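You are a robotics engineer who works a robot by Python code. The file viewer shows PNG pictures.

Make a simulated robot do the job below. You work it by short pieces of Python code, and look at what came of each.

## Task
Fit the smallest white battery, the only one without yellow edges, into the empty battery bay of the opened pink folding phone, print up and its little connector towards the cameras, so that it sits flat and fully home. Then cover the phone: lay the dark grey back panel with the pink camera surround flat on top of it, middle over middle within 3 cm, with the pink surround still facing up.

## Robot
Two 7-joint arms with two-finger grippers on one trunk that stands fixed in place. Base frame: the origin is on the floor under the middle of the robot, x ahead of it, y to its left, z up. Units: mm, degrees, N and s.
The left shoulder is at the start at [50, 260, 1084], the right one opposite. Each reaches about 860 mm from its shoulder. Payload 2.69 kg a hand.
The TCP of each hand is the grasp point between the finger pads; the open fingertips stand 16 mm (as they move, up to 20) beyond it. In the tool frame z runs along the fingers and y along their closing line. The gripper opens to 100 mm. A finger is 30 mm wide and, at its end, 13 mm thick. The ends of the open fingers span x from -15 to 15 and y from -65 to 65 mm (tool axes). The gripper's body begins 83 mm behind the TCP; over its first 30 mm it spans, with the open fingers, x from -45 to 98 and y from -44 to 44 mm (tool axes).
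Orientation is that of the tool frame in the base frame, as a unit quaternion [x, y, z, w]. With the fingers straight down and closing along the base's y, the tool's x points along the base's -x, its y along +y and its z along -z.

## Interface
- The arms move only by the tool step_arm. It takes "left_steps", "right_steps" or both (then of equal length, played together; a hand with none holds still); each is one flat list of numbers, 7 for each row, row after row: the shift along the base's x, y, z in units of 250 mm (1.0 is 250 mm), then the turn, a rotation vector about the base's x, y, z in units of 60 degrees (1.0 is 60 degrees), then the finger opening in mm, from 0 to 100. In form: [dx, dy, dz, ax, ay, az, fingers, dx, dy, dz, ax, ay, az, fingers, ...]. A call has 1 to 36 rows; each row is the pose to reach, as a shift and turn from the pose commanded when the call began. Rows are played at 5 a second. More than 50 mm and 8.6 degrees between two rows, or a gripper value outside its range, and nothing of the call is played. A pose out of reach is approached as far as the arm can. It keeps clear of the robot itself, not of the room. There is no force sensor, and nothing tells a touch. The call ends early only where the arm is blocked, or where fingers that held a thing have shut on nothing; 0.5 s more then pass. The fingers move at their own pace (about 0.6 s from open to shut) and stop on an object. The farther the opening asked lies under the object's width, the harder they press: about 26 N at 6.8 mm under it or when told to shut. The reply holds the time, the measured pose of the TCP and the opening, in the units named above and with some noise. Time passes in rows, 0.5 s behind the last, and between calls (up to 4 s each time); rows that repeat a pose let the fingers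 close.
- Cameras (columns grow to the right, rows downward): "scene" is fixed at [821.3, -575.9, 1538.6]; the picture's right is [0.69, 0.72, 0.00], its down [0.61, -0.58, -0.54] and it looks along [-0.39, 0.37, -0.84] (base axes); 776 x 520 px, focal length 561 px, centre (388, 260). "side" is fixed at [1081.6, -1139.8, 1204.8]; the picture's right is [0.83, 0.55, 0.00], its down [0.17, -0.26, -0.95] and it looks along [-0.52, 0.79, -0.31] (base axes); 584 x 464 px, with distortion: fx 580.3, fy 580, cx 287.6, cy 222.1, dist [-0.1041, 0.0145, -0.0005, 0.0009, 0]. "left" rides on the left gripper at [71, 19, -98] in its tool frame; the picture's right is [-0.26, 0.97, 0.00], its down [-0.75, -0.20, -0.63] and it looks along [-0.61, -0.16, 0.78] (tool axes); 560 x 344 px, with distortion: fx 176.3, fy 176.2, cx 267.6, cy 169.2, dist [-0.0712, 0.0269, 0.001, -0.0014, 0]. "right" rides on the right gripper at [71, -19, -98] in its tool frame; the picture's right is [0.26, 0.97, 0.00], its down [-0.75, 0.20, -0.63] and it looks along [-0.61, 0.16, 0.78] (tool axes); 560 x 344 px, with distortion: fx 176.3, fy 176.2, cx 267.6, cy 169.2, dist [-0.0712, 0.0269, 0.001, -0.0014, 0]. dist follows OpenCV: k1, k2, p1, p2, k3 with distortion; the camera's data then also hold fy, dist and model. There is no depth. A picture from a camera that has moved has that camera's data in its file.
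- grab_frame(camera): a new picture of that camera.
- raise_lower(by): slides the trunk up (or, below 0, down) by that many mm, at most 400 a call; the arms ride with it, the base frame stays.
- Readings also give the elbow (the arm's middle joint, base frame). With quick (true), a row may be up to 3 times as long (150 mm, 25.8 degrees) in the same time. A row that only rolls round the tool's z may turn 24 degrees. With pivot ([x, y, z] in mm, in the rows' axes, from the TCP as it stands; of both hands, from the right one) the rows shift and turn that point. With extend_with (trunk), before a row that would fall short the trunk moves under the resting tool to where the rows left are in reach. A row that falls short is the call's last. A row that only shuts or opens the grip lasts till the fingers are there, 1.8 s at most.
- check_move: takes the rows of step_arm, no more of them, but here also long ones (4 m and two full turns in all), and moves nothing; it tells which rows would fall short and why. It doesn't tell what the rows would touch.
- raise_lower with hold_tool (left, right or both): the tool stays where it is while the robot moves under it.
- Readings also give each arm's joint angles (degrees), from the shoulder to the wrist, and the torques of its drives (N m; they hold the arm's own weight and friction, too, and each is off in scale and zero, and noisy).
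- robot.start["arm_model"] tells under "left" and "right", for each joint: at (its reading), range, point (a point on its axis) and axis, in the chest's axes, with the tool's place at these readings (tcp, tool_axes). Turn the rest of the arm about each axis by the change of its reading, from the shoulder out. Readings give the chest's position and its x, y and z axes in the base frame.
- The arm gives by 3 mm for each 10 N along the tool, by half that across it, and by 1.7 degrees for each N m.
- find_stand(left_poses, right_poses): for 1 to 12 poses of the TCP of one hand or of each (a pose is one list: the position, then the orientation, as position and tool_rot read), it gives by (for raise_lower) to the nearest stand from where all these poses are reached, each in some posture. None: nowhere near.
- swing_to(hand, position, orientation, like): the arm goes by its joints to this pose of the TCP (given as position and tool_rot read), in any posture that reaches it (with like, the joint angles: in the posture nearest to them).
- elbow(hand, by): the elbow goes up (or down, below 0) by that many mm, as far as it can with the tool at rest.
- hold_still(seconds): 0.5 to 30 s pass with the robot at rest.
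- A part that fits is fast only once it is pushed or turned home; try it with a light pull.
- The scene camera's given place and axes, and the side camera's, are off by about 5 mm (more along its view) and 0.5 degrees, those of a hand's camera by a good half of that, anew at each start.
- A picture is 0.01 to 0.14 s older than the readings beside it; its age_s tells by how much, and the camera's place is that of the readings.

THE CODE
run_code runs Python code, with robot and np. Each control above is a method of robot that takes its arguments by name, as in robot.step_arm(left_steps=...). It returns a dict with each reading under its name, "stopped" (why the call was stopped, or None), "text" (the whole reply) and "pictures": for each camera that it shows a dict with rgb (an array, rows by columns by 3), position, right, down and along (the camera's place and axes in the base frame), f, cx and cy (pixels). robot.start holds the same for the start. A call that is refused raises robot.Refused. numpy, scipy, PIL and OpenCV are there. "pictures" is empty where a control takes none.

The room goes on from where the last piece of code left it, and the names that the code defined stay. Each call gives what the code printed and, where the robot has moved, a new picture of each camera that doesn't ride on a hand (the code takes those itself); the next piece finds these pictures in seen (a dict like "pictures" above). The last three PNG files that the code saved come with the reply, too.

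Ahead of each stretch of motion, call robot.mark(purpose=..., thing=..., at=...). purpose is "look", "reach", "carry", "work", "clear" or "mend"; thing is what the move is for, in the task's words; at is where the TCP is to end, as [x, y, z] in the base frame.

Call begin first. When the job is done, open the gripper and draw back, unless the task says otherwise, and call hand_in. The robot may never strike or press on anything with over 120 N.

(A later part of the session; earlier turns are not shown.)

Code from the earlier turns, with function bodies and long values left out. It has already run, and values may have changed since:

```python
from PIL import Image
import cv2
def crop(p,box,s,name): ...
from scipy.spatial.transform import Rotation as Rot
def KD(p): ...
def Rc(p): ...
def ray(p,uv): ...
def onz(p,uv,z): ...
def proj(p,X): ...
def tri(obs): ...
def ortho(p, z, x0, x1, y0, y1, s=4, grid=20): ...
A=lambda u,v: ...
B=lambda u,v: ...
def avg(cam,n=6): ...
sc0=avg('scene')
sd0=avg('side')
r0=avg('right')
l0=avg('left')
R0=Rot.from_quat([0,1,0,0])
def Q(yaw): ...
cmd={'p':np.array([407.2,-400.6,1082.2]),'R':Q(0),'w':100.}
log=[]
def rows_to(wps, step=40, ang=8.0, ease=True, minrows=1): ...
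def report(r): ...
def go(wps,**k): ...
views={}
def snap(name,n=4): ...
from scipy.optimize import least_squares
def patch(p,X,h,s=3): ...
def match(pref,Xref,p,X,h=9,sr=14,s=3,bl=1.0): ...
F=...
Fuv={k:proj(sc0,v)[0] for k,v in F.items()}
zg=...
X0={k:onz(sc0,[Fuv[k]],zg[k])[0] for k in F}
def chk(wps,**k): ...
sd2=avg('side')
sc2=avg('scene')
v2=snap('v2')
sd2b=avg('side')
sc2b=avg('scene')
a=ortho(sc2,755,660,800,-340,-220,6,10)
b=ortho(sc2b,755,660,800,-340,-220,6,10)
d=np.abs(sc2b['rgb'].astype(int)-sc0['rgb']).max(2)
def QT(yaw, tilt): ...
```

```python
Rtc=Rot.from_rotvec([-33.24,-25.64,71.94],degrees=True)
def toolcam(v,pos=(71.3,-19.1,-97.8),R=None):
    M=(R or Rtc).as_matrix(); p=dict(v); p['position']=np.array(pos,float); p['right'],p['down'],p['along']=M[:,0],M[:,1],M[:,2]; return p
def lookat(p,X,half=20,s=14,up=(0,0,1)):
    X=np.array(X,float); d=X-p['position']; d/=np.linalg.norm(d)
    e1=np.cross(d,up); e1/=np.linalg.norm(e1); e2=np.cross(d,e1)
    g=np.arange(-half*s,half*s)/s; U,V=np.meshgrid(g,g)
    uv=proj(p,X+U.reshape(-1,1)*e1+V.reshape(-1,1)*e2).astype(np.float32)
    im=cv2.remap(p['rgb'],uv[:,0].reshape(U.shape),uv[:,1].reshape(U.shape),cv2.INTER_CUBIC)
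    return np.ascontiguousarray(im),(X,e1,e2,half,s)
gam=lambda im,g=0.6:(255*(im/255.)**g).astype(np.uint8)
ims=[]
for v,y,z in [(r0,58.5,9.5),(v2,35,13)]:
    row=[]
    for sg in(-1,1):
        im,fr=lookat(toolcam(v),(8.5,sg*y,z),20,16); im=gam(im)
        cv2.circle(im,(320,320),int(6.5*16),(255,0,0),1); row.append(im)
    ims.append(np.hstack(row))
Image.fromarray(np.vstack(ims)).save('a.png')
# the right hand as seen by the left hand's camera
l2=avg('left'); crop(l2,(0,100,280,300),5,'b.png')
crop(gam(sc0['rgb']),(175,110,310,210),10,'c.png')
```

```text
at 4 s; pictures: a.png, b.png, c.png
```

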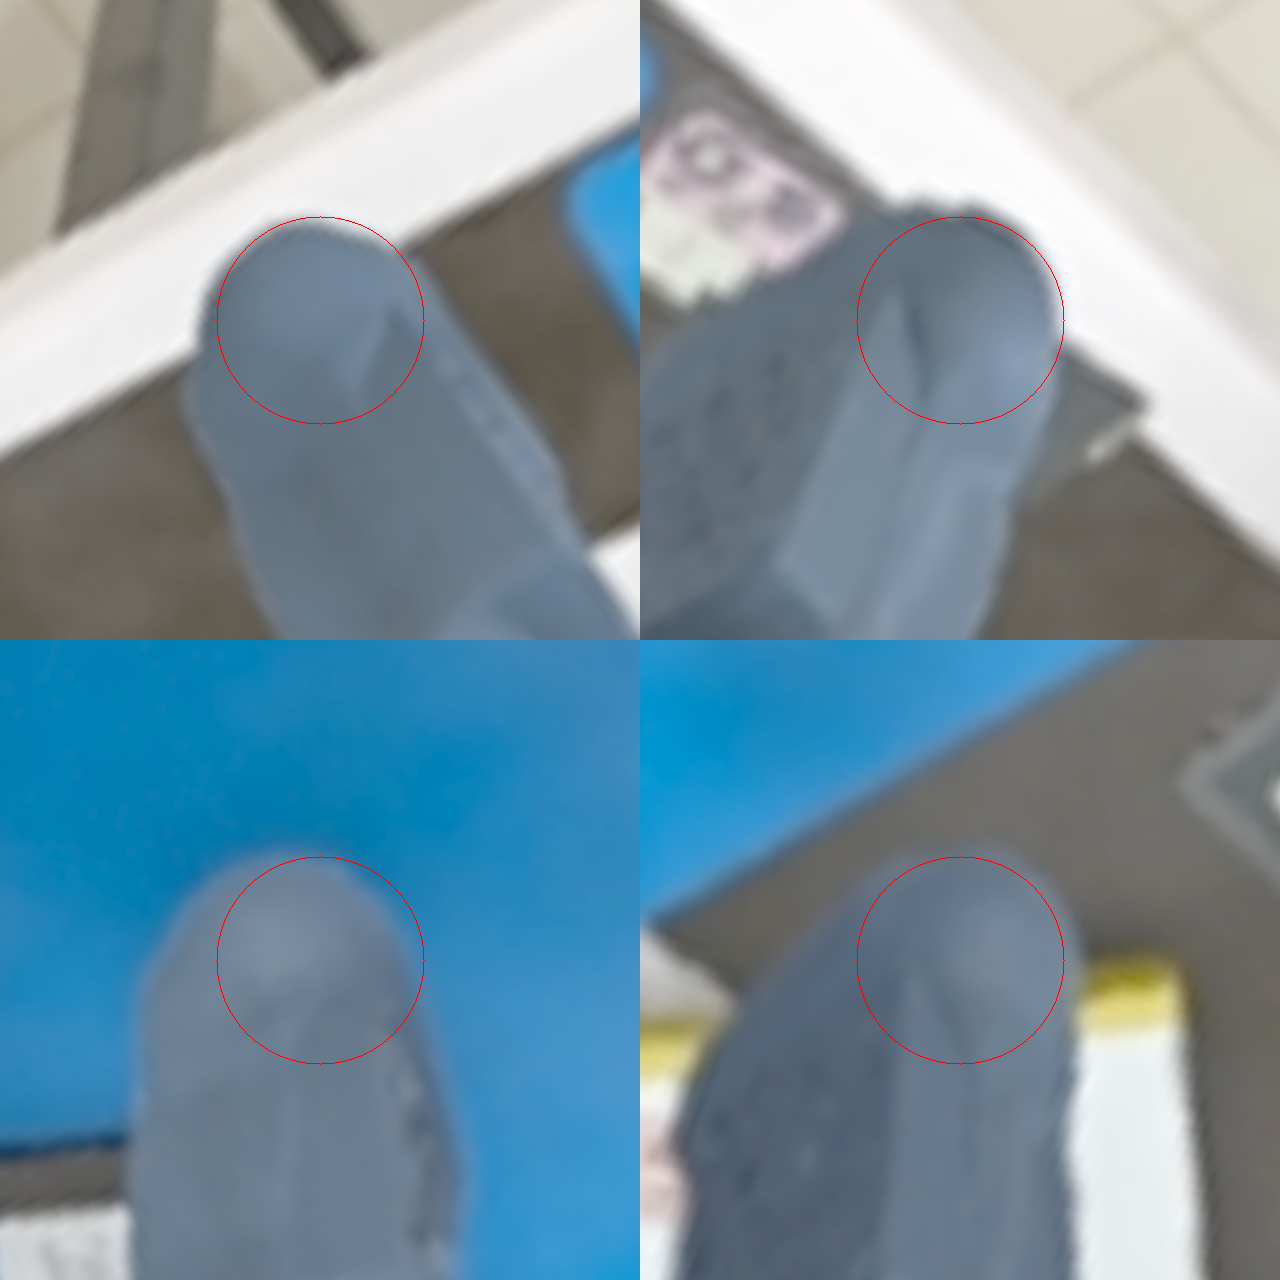

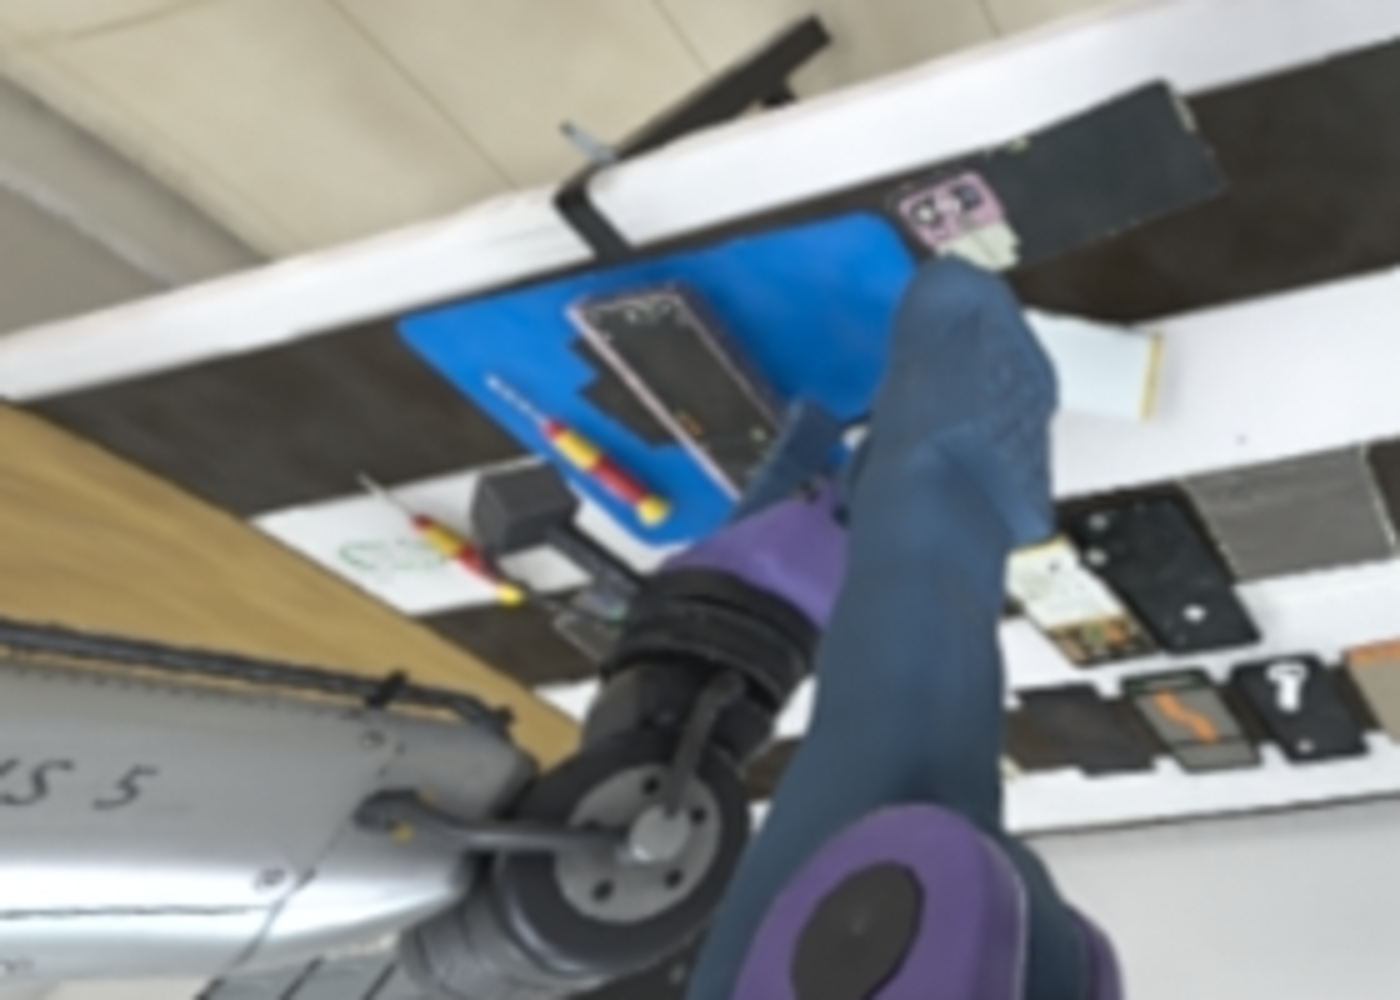

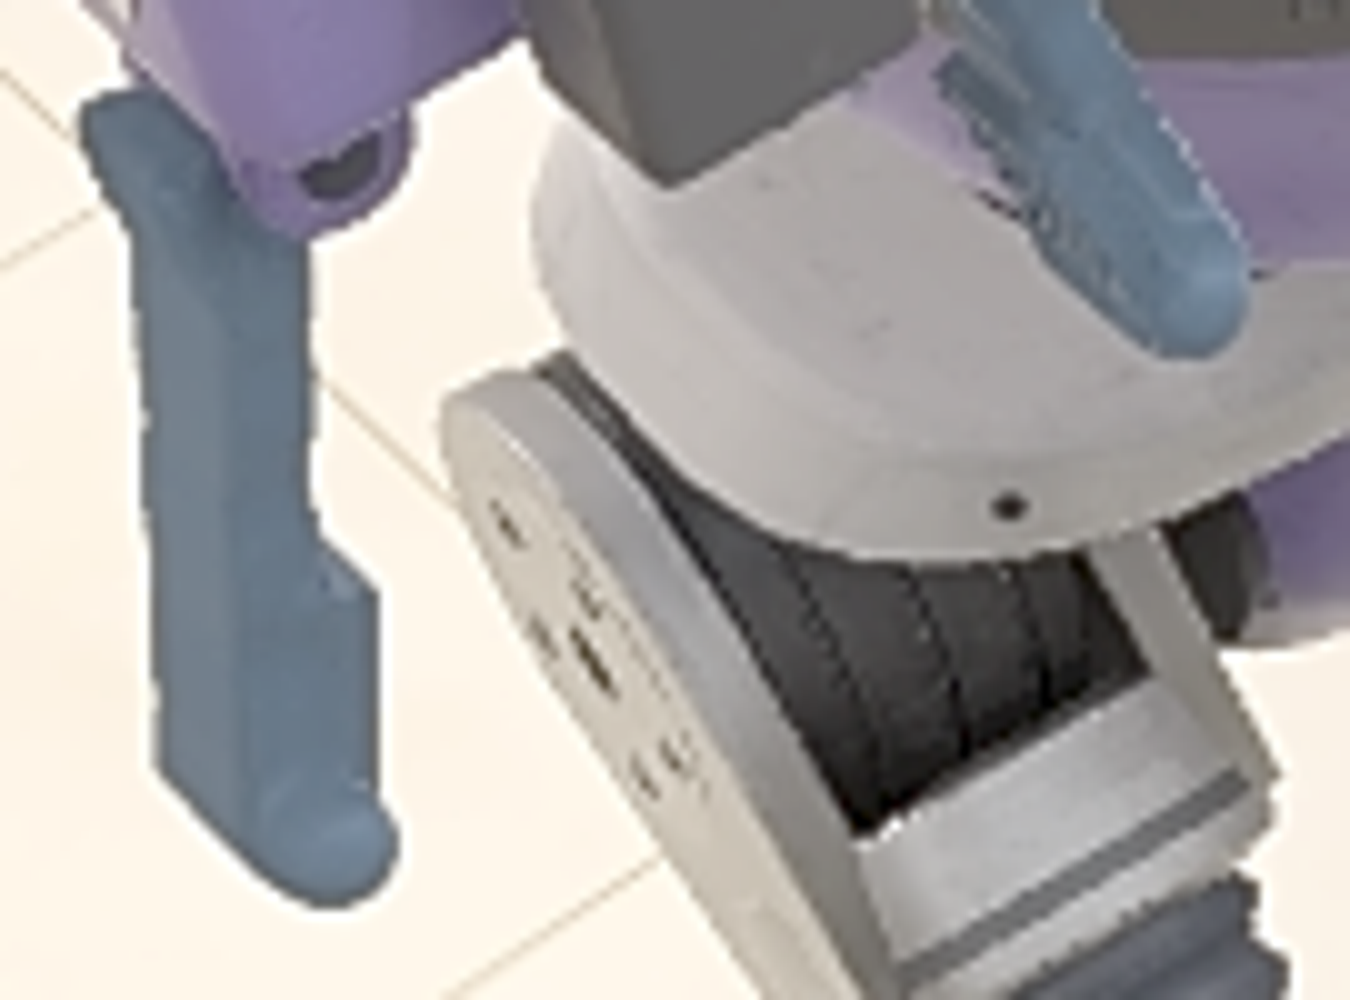

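```python
def tcp_of(v):
    # mean of the two noisy sources: the readings and the picture's place
    rd=v['read']; Rm=Rot.from_quat(rd['right_tool_rot']); Rp=Rot.from_matrix(Rc(v).T)*Rtc.inv()
    R=Rot.concatenate([Rm,Rp]).mean()
    p=0.8*np.array(rd['right_position'])+0.2*(v['position']-R.apply([71.3,-19.1,-97.8]))
    return p,R
def setcam(v,pos,R):
    p=dict(v); M=R.as_matrix(); p['position']=np.array(pos); p['right'],p['down'],p['along']=M[:,0],M[:,1],M[:,2]; return p
fixed={'scene':sc0,'side':sd0,'l0':l0}
OBS=[('scene',k,Fuv[k]) for k in F]
for vn,v in list(views.items())+[('side',sd0),('l0',l0)]:
    for k in F:
        if vn=='v2' and k[:3] in('bat','con'): continue
        uv,s=match(sc0,X0[k],v,X0[k]+([6,-10,0] if vn[0]=='v' else [5,-1,0] if vn=='side' else [2,-10,0]),sr=7)
        if uv is not None and s>0.8: OBS.append((vn,k,uv))
tips=[(np.array([8.5,-58.5,9.5]),),(np.array([8.5,58.5,9.5]),)]
TIP=[]
for X,(du,dv) in [((8.5,-58.5,9.5),(-12,5)),((8.5,58.5,9.5),(-5,-5))]:
    _,(Xc,e1,e2,h,s)=lookat(toolcam(r0),X,20,16); TIP.append((np.array(X),proj(toolcam(r0),Xc+e1*du/s+e2*dv/s)[0]))
def BA(verbose=True):
    global CAM,XF,MOUNT
    vs=[n for n in views if any(o[0]==n for o in OBS)]; ks=[k for k in X0 if sum(o[1]==k for o in OBS)>=2]
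    T={n:tcp_of(views[n]) for n in vs}; fx=list(fixed)
    by={n:([ks.index(o[1]) for o in OBS if o[0]==n and o[1] in ks],np.array([o[2] for o in OBS if o[0]==n and o[1] in ks])) for n in vs+fx}
    RF={n:Rot.from_matrix(Rc(fixed[n]).T) for n in fx}
    rv=lambda a:Rot.from_rotvec(a,degrees=True)
    nc=6*(1+len(vs)+len(fx))
    def cams(x):
        mp=np.array([71.3,-19.1,-97.8])+x[:3]; mR=rv(x[3:6])*Rtc; C={}
        for i,n in enumerate(vs):
            d=x[6+6*i:12+6*i]; R=rv(d[3:])*T[n][1]; C[n]=setcam(views[n],T[n][0]+d[:3]+R.apply(mp),R*mR); C[n]['tcp']=(T[n][0]+d[:3],R)
        for i,n in enumerate(fx):
            d=x[6+6*(len(vs)+i):12+6*(len(vs)+i)]; C[n]=setcam(fixed[n],fixed[n]['position']+d[:3],rv(d[3:])*RF[n])
        return C,(mp,mR)
    sig=np.r_[[2.5]*3,[.3]*3,np.tile([.4]*3+[.1]*3,len(vs)),np.tile([6]*3+[.5]*3,len(fx))]
    def res(x):
        C,m=cams(x); X=x[nc:].reshape(-1,3); out=[x[:nc]/sig]
        for n,(idx,uv) in by.items():
            e=((proj(C[n],X[idx])-uv)/0.25).ravel(); out.append(np.sign(e)*np.sqrt(4*np.log1p(e*e/4)))
        for Xt,uv in TIP: out.append((proj(toolcam(r0,*m),Xt)[0]-uv)/0.9)
        return np.concatenate(out)
    s=least_squares(res,np.r_[np.zeros(nc),np.array([X0[k]+[6,-9,0] for k in ks]).ravel()] if 0 else np.r_[np.zeros(nc-18),[6,-9,0,0,0,0],[1,-8,0,0,0,0],[4,1,0,0,0,0],np.array([X0[k]+[6,-9,0] for k in ks]).ravel()])
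    CAM,MOUNT=cams(s.x); XF=dict(zip(ks,s.x[nc:].reshape(-1,3))); sd_=np.sqrt(np.diag(np.linalg.inv(s.jac.T@s.jac)))
    print('mount',s.x[:6].round(2),'+-',sd_[:6].round(2))
    for i,n in enumerate(vs+fx):
        idx,uv=by[n]; print(n,s.x[6+6*i:12+6*i].round(2),'n',len(idx),'med px',np.median(np.linalg.norm(proj(CAM[n],s.x[nc:].reshape(-1,3)[idx])-uv,axis=1)).round(2))
    if verbose:
        for i,k in enumerate(ks): print(k,XF[k].round(1),sd_[nc+3*i+2].round(1),end=' ; ')
BA()
Image.fromarray(np.hstack([ortho(dict(CAM['scene'],rgb=sc2b['rgb']),755,670,800,-350,-250,7,10),ortho(CAM['v2'],755,670,800,-350,-250,7,10)])).save('a.png')
```

```text
mount [-0.08  0.29  0.19 -0.24  0.01  0.02] +- [0.62 0.52 0.85 0.13 0.12 0.14]
v0 [-0.04  0.13  0.1   0.06 -0.02  0.05] n 19 med px 0.17
v1 [ 0.21  0.26 -0.27  0.09  0.05  0.  ] n 23 med px 0.08
v2 [-0.2  -0.36  0.18 -0.12 -0.05 -0.06] n 16 med px 0.09
scene [ 3.49 -3.84  2.16 -0.27 -0.3   0.26] n 30 med px 0.11
side [ 2.63 -1.41 -0.79 -0.04  0.01  0.24] n 19 med px 0.15
l0 [ 2.05 -1.78 -1.57  0.04 -0.21  0.26] n 13 med px 0.19
pan_cam1 [ 599.  -185.7  753.1] 1.4 ; pan_cam3 [ 595.  -158.7  752.7] 1.2 ; pan_sq [ 622.6 -187.   752. ] 1.2 ; pan_notch [ 628.3 -155.   751.7] 1.1 ; pan_gold [ 578.2 -126.1  751.4] 1.2 ; pan_c [568.  -52.5 751.2] 1.3 ; matc1 [ 595.1 -210.1  752.3] 1.1 ; matc2 [ 786.1 -216.8  752.2] 1.1 ; yb1 [ 657.2 -178.1  755.8] 1.1 ; yb3 [ 694.6 -105.6  753.7] 1.2 ; yb4 [ 708.  -207.6  757.1] 1.2 ; stamp [ 696.9 -187.7  756.6] 1.2 ; conn [ 628.4 -236.3  756. ] 1.1 ; batc1 [ 642.2 -269.2  755.6] 1.1 ; batc2 [ 703.  -253.4  755.6] 1.2 ; batc3 [ 694.6 -218.8  755. ] 1.2 ; battxt [ 655.6 -253.1  756.5] 1.2 ; coilgold [ 695.8 -408.8  753.3] 1.2 ; coil1 [ 617.7 -408.2  753.2] 1.2 ; coil2 [ 642.1 -422.1  753.3] 1.1 ; strap1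 [ 575.4 -364.3  750.8] 1.1 ; strap2 [ 575.3 -339.9  751.7] 1.1 ; ph1 [ 604.6 -376.2  766.9] 1.1 ; ph2 [ 607.3 -335.6  767.3] 1.3 ; ph3 [ 607.3 -355.4  766.9] 1.3 ; ph4 [ 697.8 -344.8  767.1] 1.0 ; ph5 [ 722.9 -349.8  767.8] 1.1 ; ph6 [ 747.7 -344.4  767. ] 1.1 ; ph7 [ 745.6 -378.5  767.1] 1.1 ; ph8 [ 694.2 -383.6  767.4] 1.0 ;
at 4 s; pictures: a.png
```

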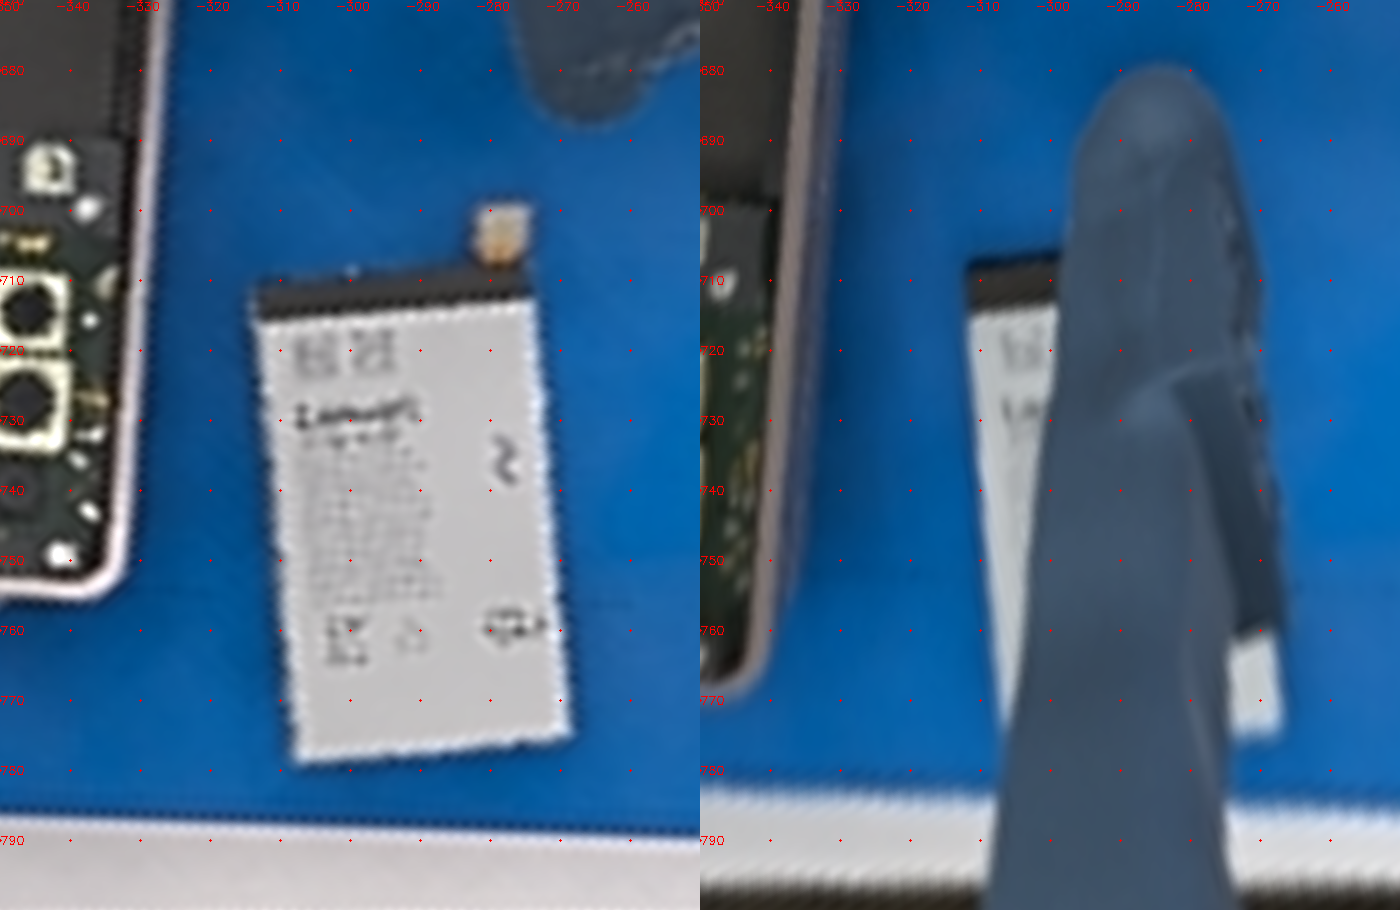

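```python
SC=lambda im:dict(CAM['scene'],rgb=im['rgb']); SD=lambda im:dict(CAM['side'],rgb=im['rgb'])
v2n=avg('right')
Image.fromarray(np.hstack([ortho(SC(sc2b),755,690,800,-325,-255,7,10),ortho(dict(CAM['v2'],rgb=v2n['rgb']),755,690,800,-325,-255,7,10),ortho(SD(sd2b),755,690,800,-325,-255,7,10)])).save('a.png')
Image.fromarray(np.hstack([ortho(SC(sc0),755,615,725,-280,-210,7,10),ortho(CAM['v1'],755,615,725,-280,-210,7,10),ortho(SD(sd0),755,615,725,-280,-210,7,10)])).save('b.png')
def tipose(x,y,zs,yaw,t):
    R=QT(yaw,t); return np.array([x,y,zs+6.5])-R.apply([8.5 if t>0 else 0,0,13.5]),R
for x in (725,735,743):
    for t in (16,19,22,25):
        p,R=tipose(x,-291,752,4.7,t)
        print(x,t,end=' '); chk([(p+[0,0,25],R,48),(p,R,48)])
```

```text
725 16 4 every row is in reach
725 19 5 every row is in reach
725 22 5 every row is in reach
725 25 5 every row is in reach
735 16 4 right hand would fall short: row 4 (row 4: joint 7 at its end (1 is at the shoulder); short by 9.0 mm and 0.0 degrees; another posture of the arm reaches the last pose; with extend_with the robot looks for a place from which the rows are in reach)
735 19 5 every row is in reach
735 22 5 every row is in reach
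735 25 5 every row is in reach
743 16 4 right hand would fall short: row 2, 3, 4 (row 2: joint 7 at its end (1 is at the shoulder); short by 8.0 mm and 1.0 degrees; another posture of the arm reaches the last pose; with extend_with the robot looks for a place from which the rows are in reach)
743 19 5 every row is in reach
743 22 5 every row is in reach
743 25 5 every row is in reach
at 4 s; pictures: scene, side, a.png, b.png
```

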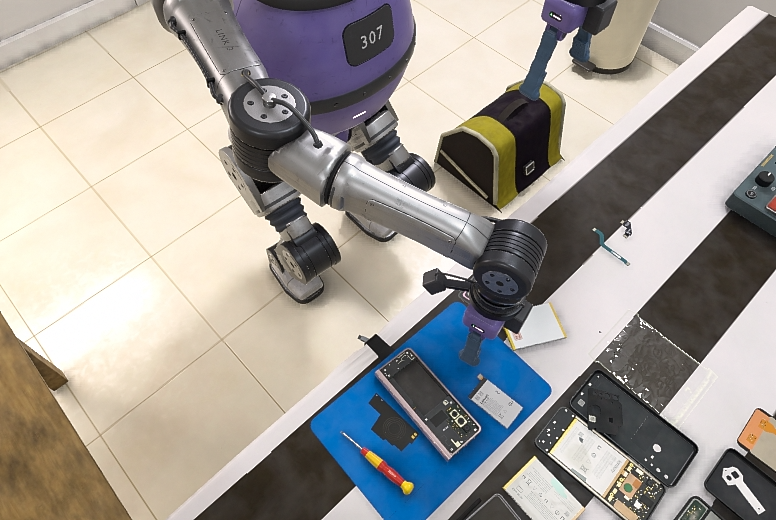

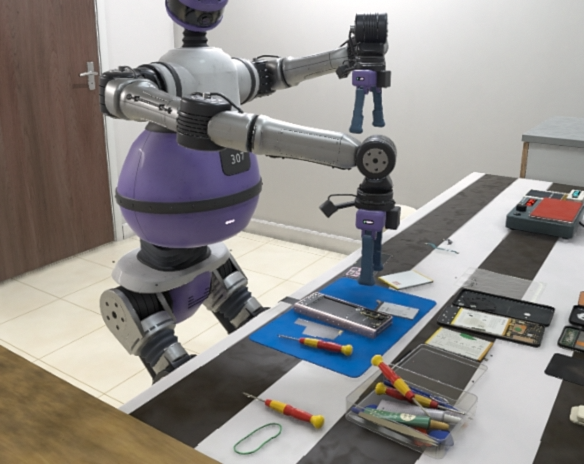

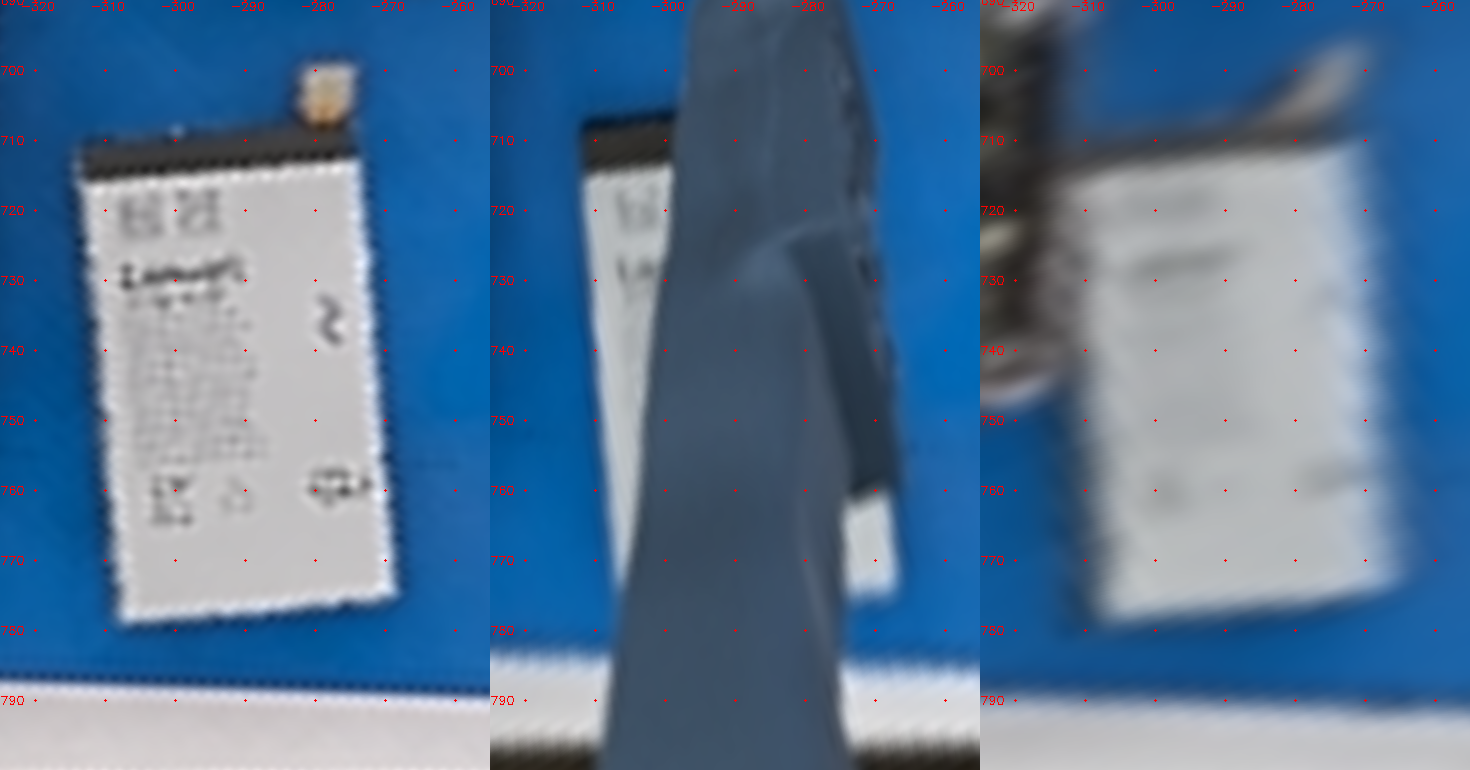

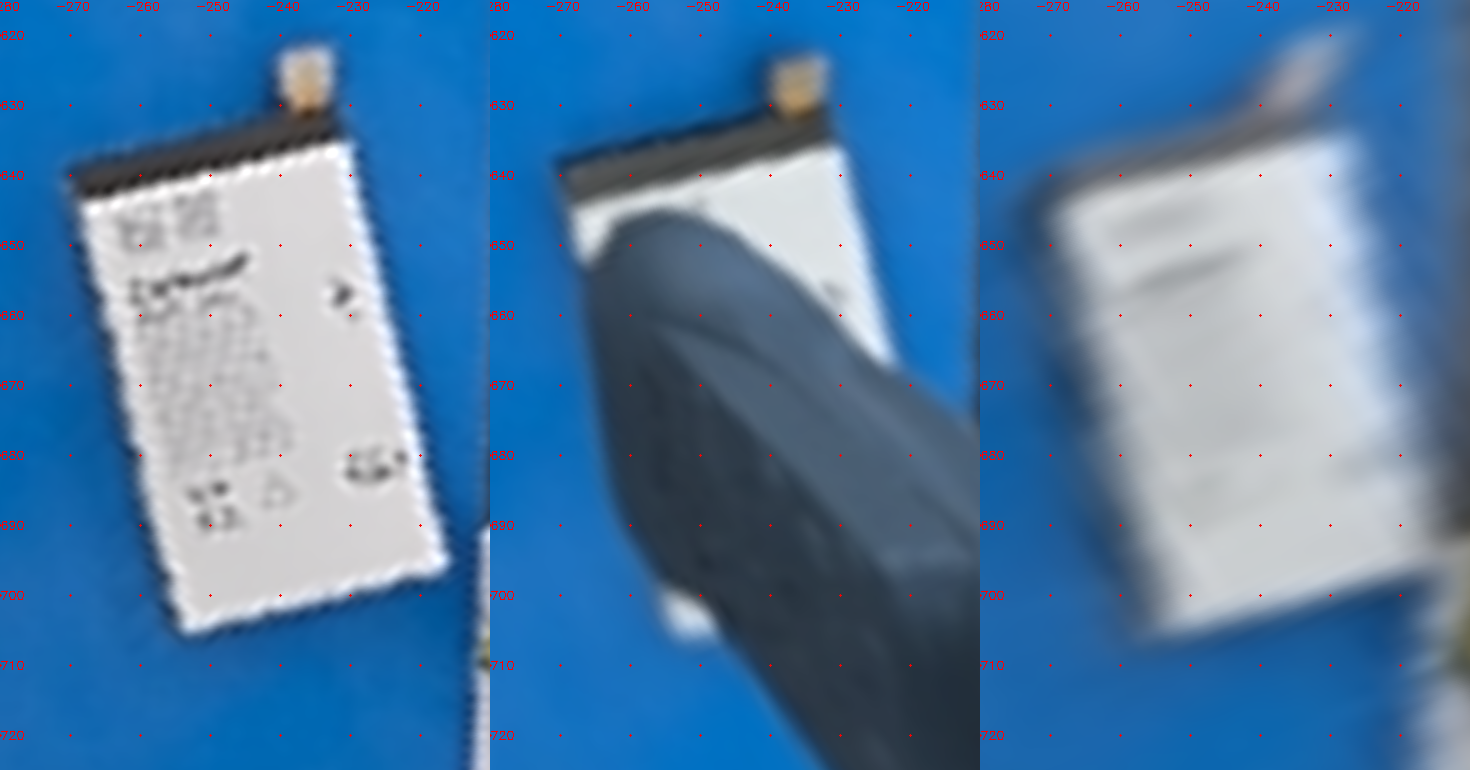

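```python
p,R=tipose(742,-291,752,4.7,20)
robot.mark(purpose='reach',thing='smallest white battery',at=[float(x) for x in p])
r=go([(p+[-2,0,16],R,45)],step=30,ang=6)
def cal(v):
    p,R=tcp_of(v); c=setcam(v,p+R.apply(MOUNT[0]),R*MOUNT[1]); c['tcp']=(p,R); return c
v3=snap('v3'); sc3=avg('scene'); sd3=avg('side')
crop(v3,(160,80,380,260),6,'a.png')
Image.fromarray(np.hstack([ortho(SC(sc3),756,680,800,-350,-250,7,10),ortho(cal(v3),756,680,800,-350,-250,7,10)])).save('b.png')
```

```text
t 5.8 stopped None cmd [ 743.4 -290.7  790.1] meas [743.1, -290.7, 790.2] d [-0.3  0.   0.1] drot [ 0.09 -0.05  0.09] w 46.0
  q [81.7, 20.0, -93.4, 33.9, -92.6, 60.4, -169.6] tau [16.67, 2.49, 4.5, 0.12, -0.2, -0.56, -0.09] chest [1.6, 0.0, 1083.7]
v3 cam in tool [ 71.8 -18.7 -97.8]
at 6 s; pictures: scene, side, a.png, b.png
```

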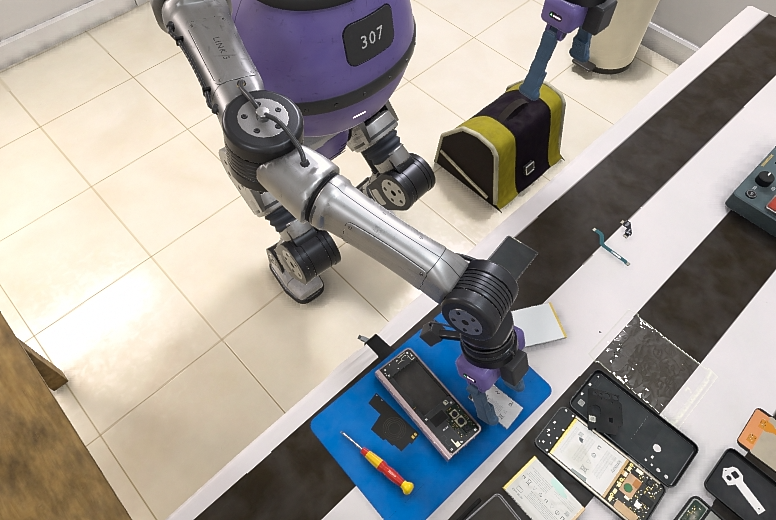

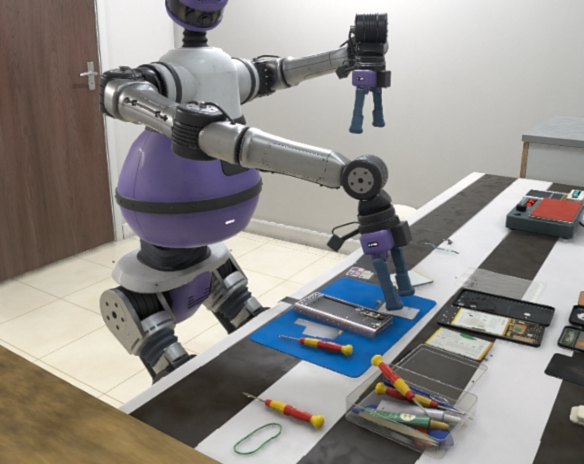

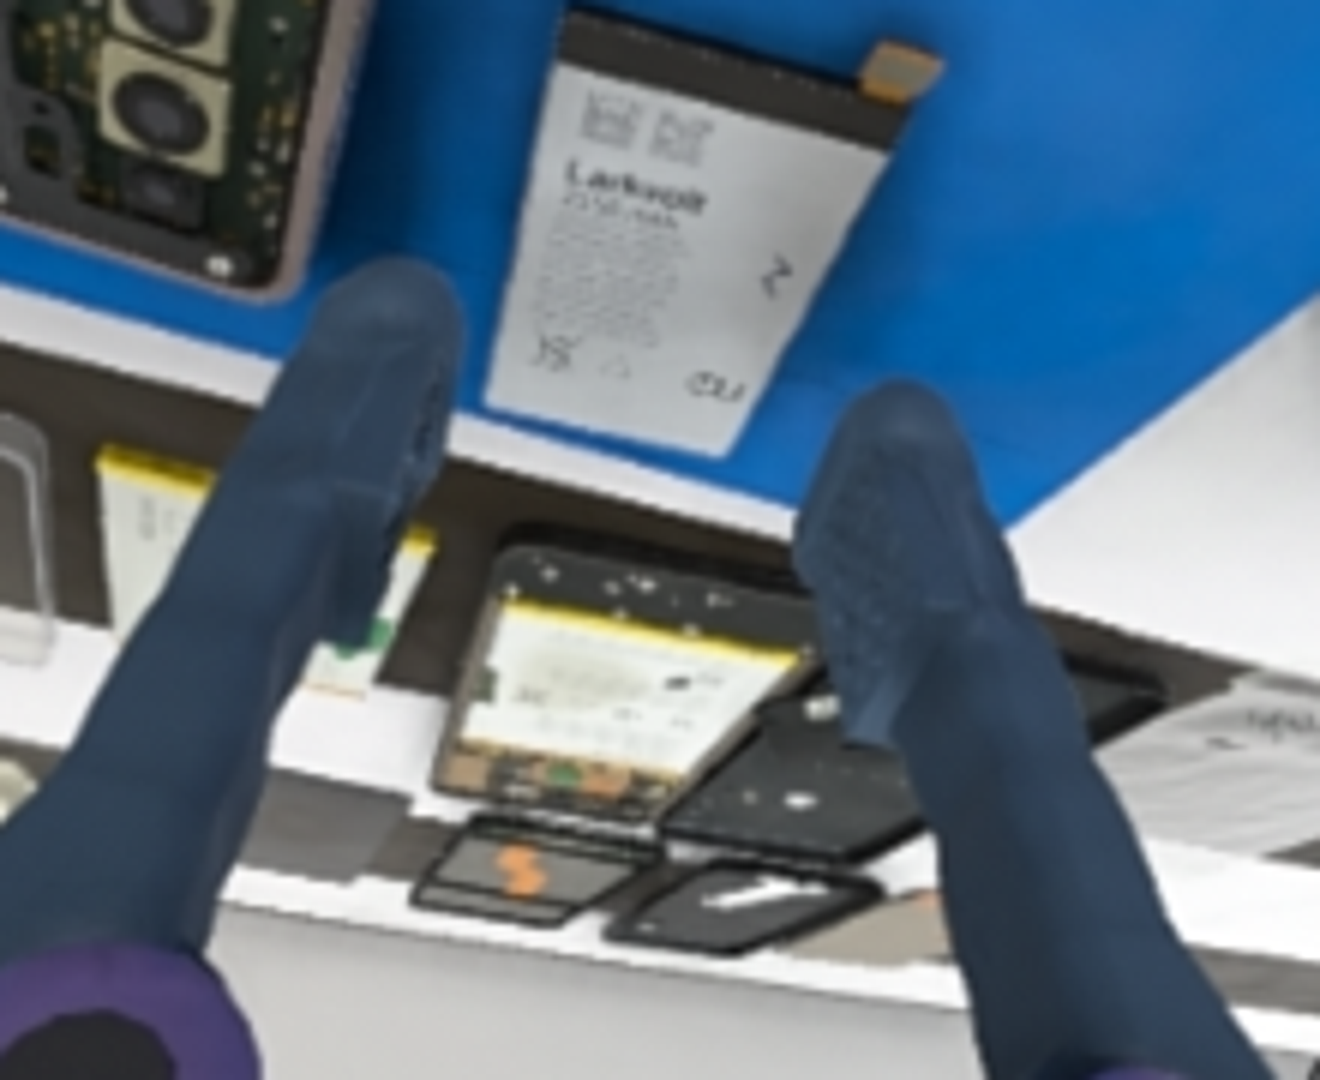

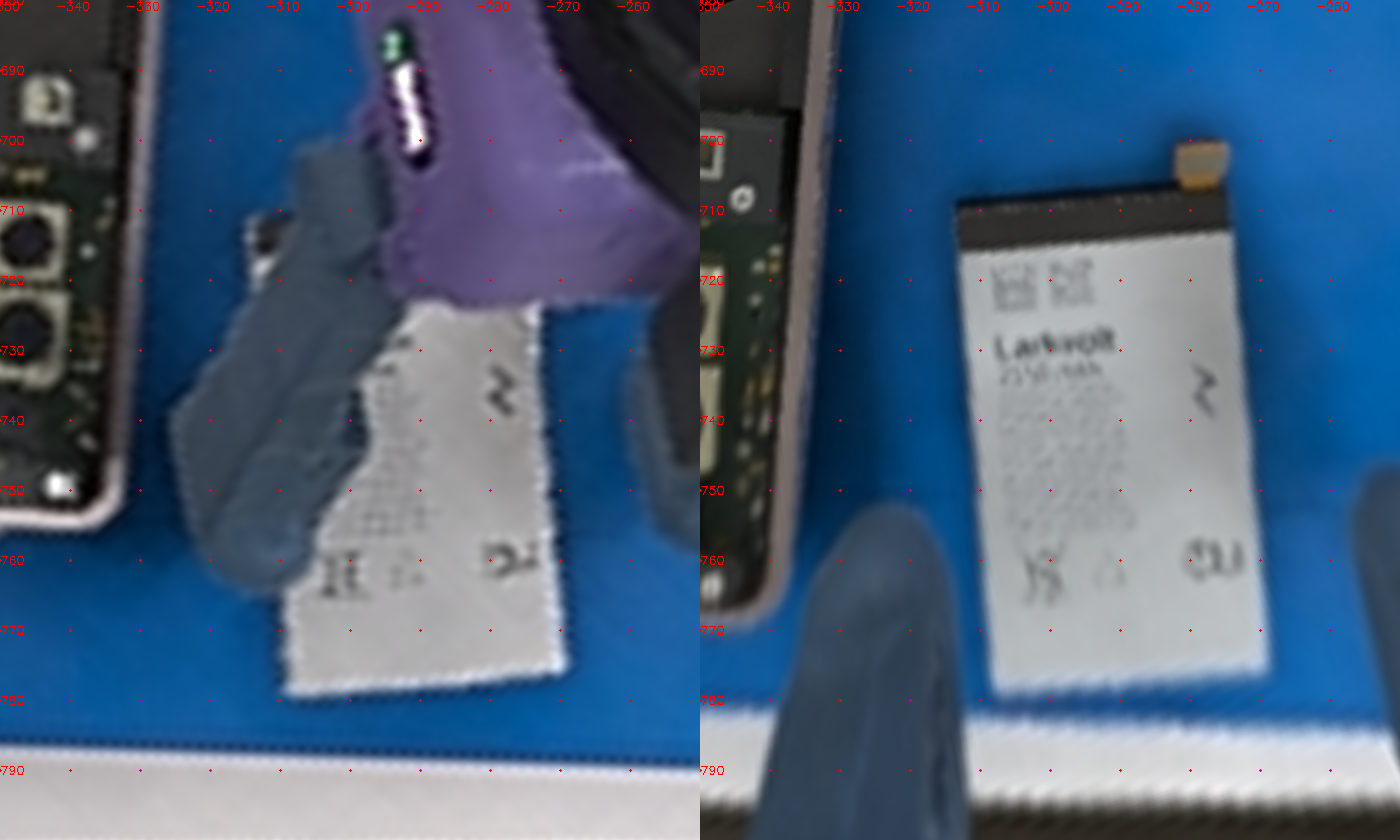

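```python
p,R=tipose(742.5,-291,751.7,4.5,20)
r=go([(p,R,45)],step=7)
v4=snap('v4')
crop(v4,(160,80,380,260),6,'a.png')
Image.fromarray(ortho(cal(v4),756,680,800,-350,-250,7,10)).save('b.png')
```

```text
t 6.8 stopped None cmd [ 745.9 -290.7  773.8] meas [744.8, -290.1, 773.3] d [-1.1  0.6 -0.5] drot [ 0.16  0.06 -0.16] w 46.0
  q [80.2, 18.6, -93.3, 31.3, -92.5, 59.0, -170.3] tau [17.26, 2.76, 4.24, 0.23, -0.18, -0.49, -0.08] chest [1.5, -0.1, 1083.8]
v4 cam in tool [ 72.7 -17.6 -98. ]
at 7 s; pictures: scene, side, a.png, b.png
```

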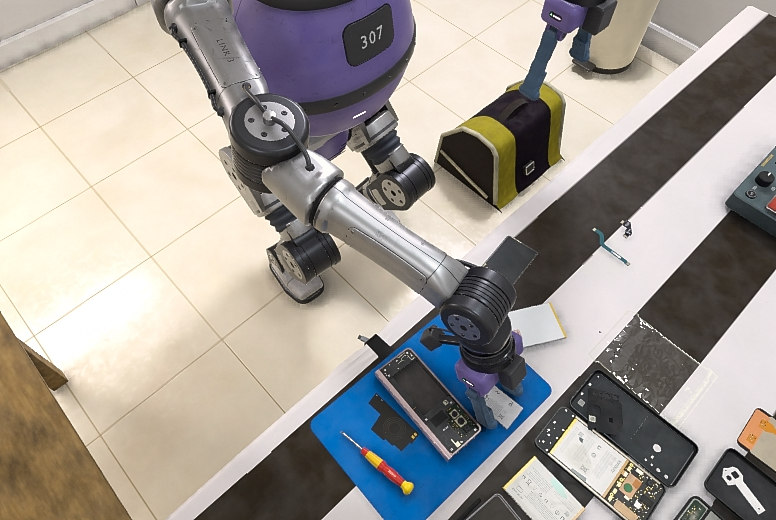

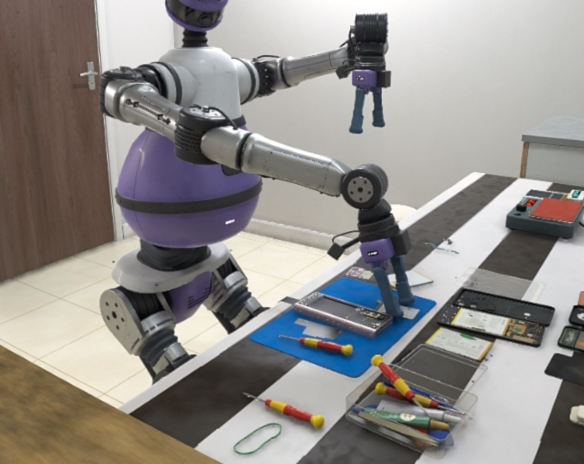

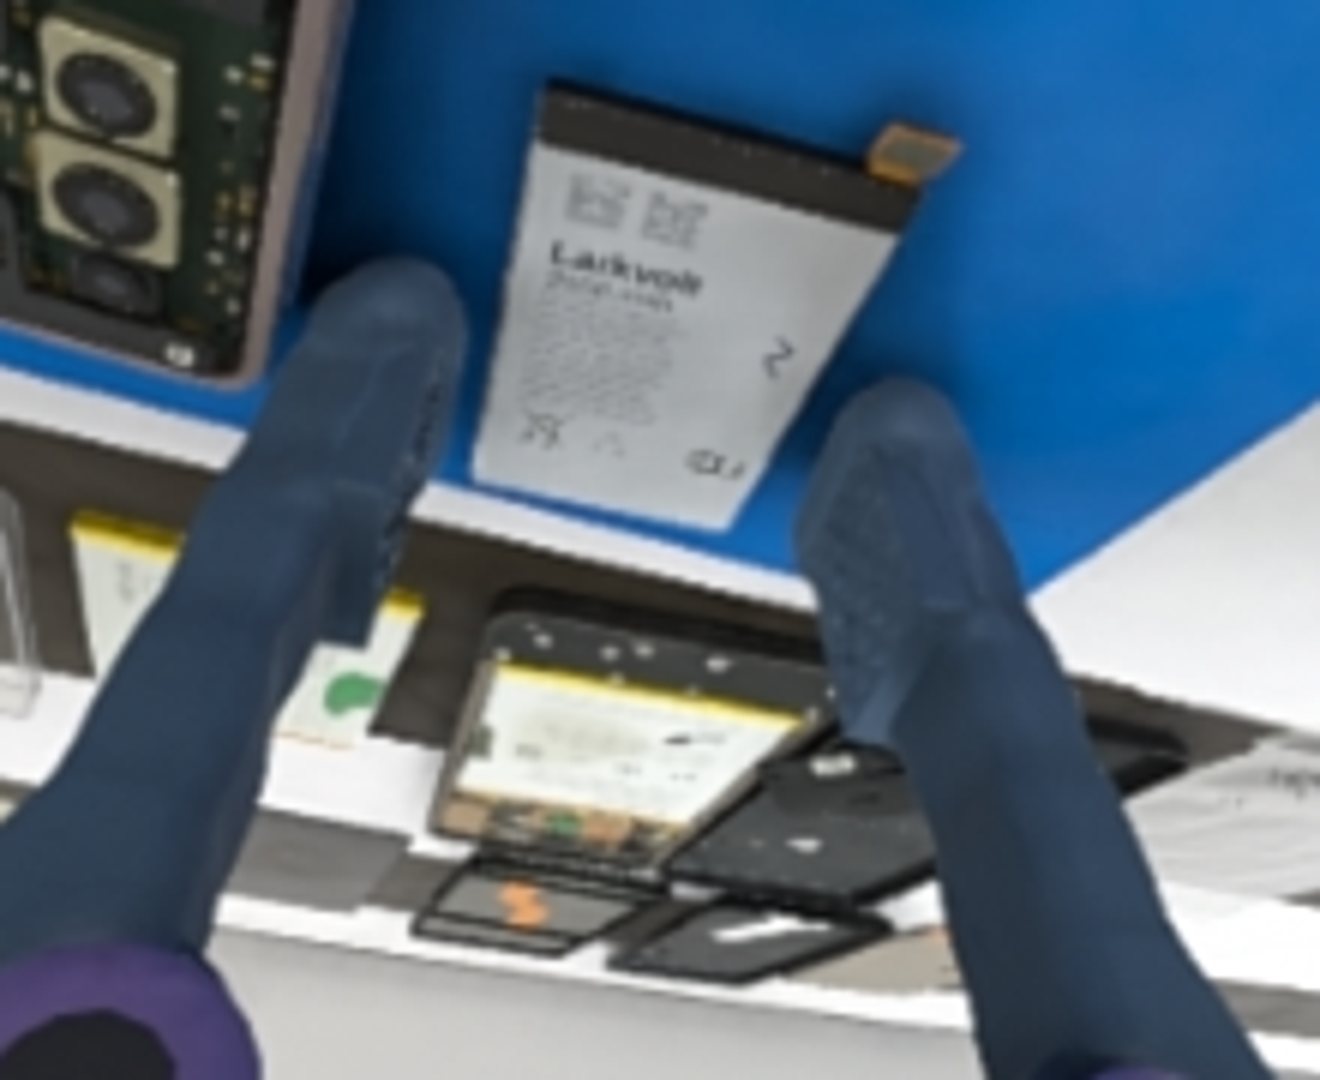

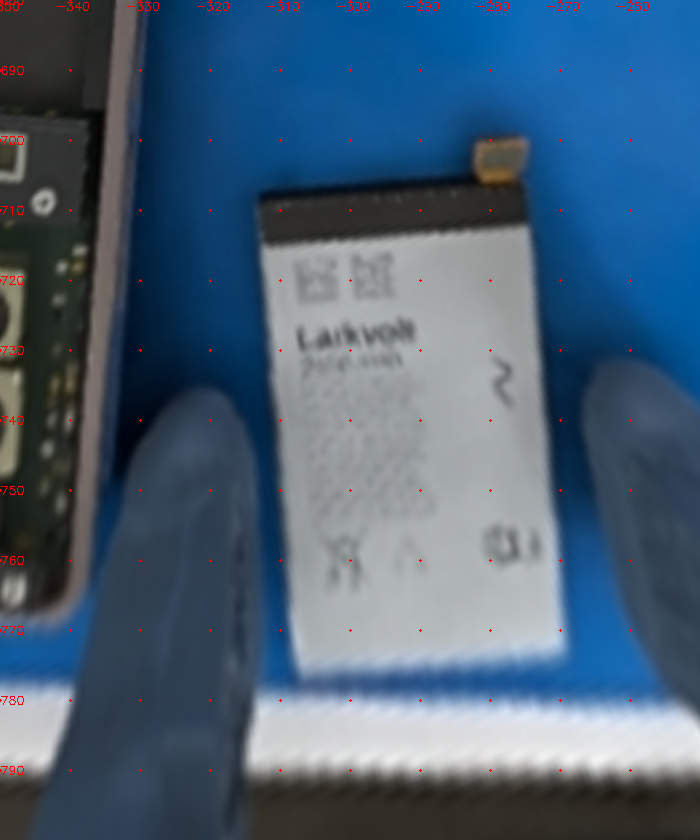

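```python
def raw(rows_abs,**k):
    rows=[list((np.array(p)-cmd['p'])/250)+list(np.degrees((R*cmd['R'].inv()).as_rotvec())/60)+[float(w)] for p,R,w in rows_abs]
    r=robot.step_arm(right_steps=[float(x) for row in rows for x in row],**k)
    cmd['p'],cmd['R'],cmd['w']=np.array(rows_abs[-1][0],float),rows_abs[-1][1],rows_abs[-1][2]
    log.append((dict(cmd),r)); report(r)
    if r['stopped']: print(r['text'])
    return r
p=cmd['p']+[0,0,-1.2];R=cmd['R']
r=raw([(p,R,41),(p,R,36),(p,R,31)])
v5=snap('v5')
crop(v5,(160,80,380,260),6,'a.png')
Image.fromarray(ortho(cal(v5),756,680,800,-350,-250,7,10)).save('b.png')
```

```text
t 8.4 stopped None cmd [ 745.9 -290.7  772.6] meas [744.6, -291.5, 777.1] d [-1.3 -0.8  4.5] drot [ 0.19 -0.16 -0.28] w 28.0
  q [80.3, 18.8, -93.3, 31.4, -92.6, 58.9, -170.3] tau [14.16, 1.8, 2.97, 0.65, 0.34, 0.13, -0.04] chest [1.2, 0.0, 1083.7]
v5 cam in tool [  70.5  -20.2 -102. ]
at 8 s; pictures: scene, side, a.png, b.png
```

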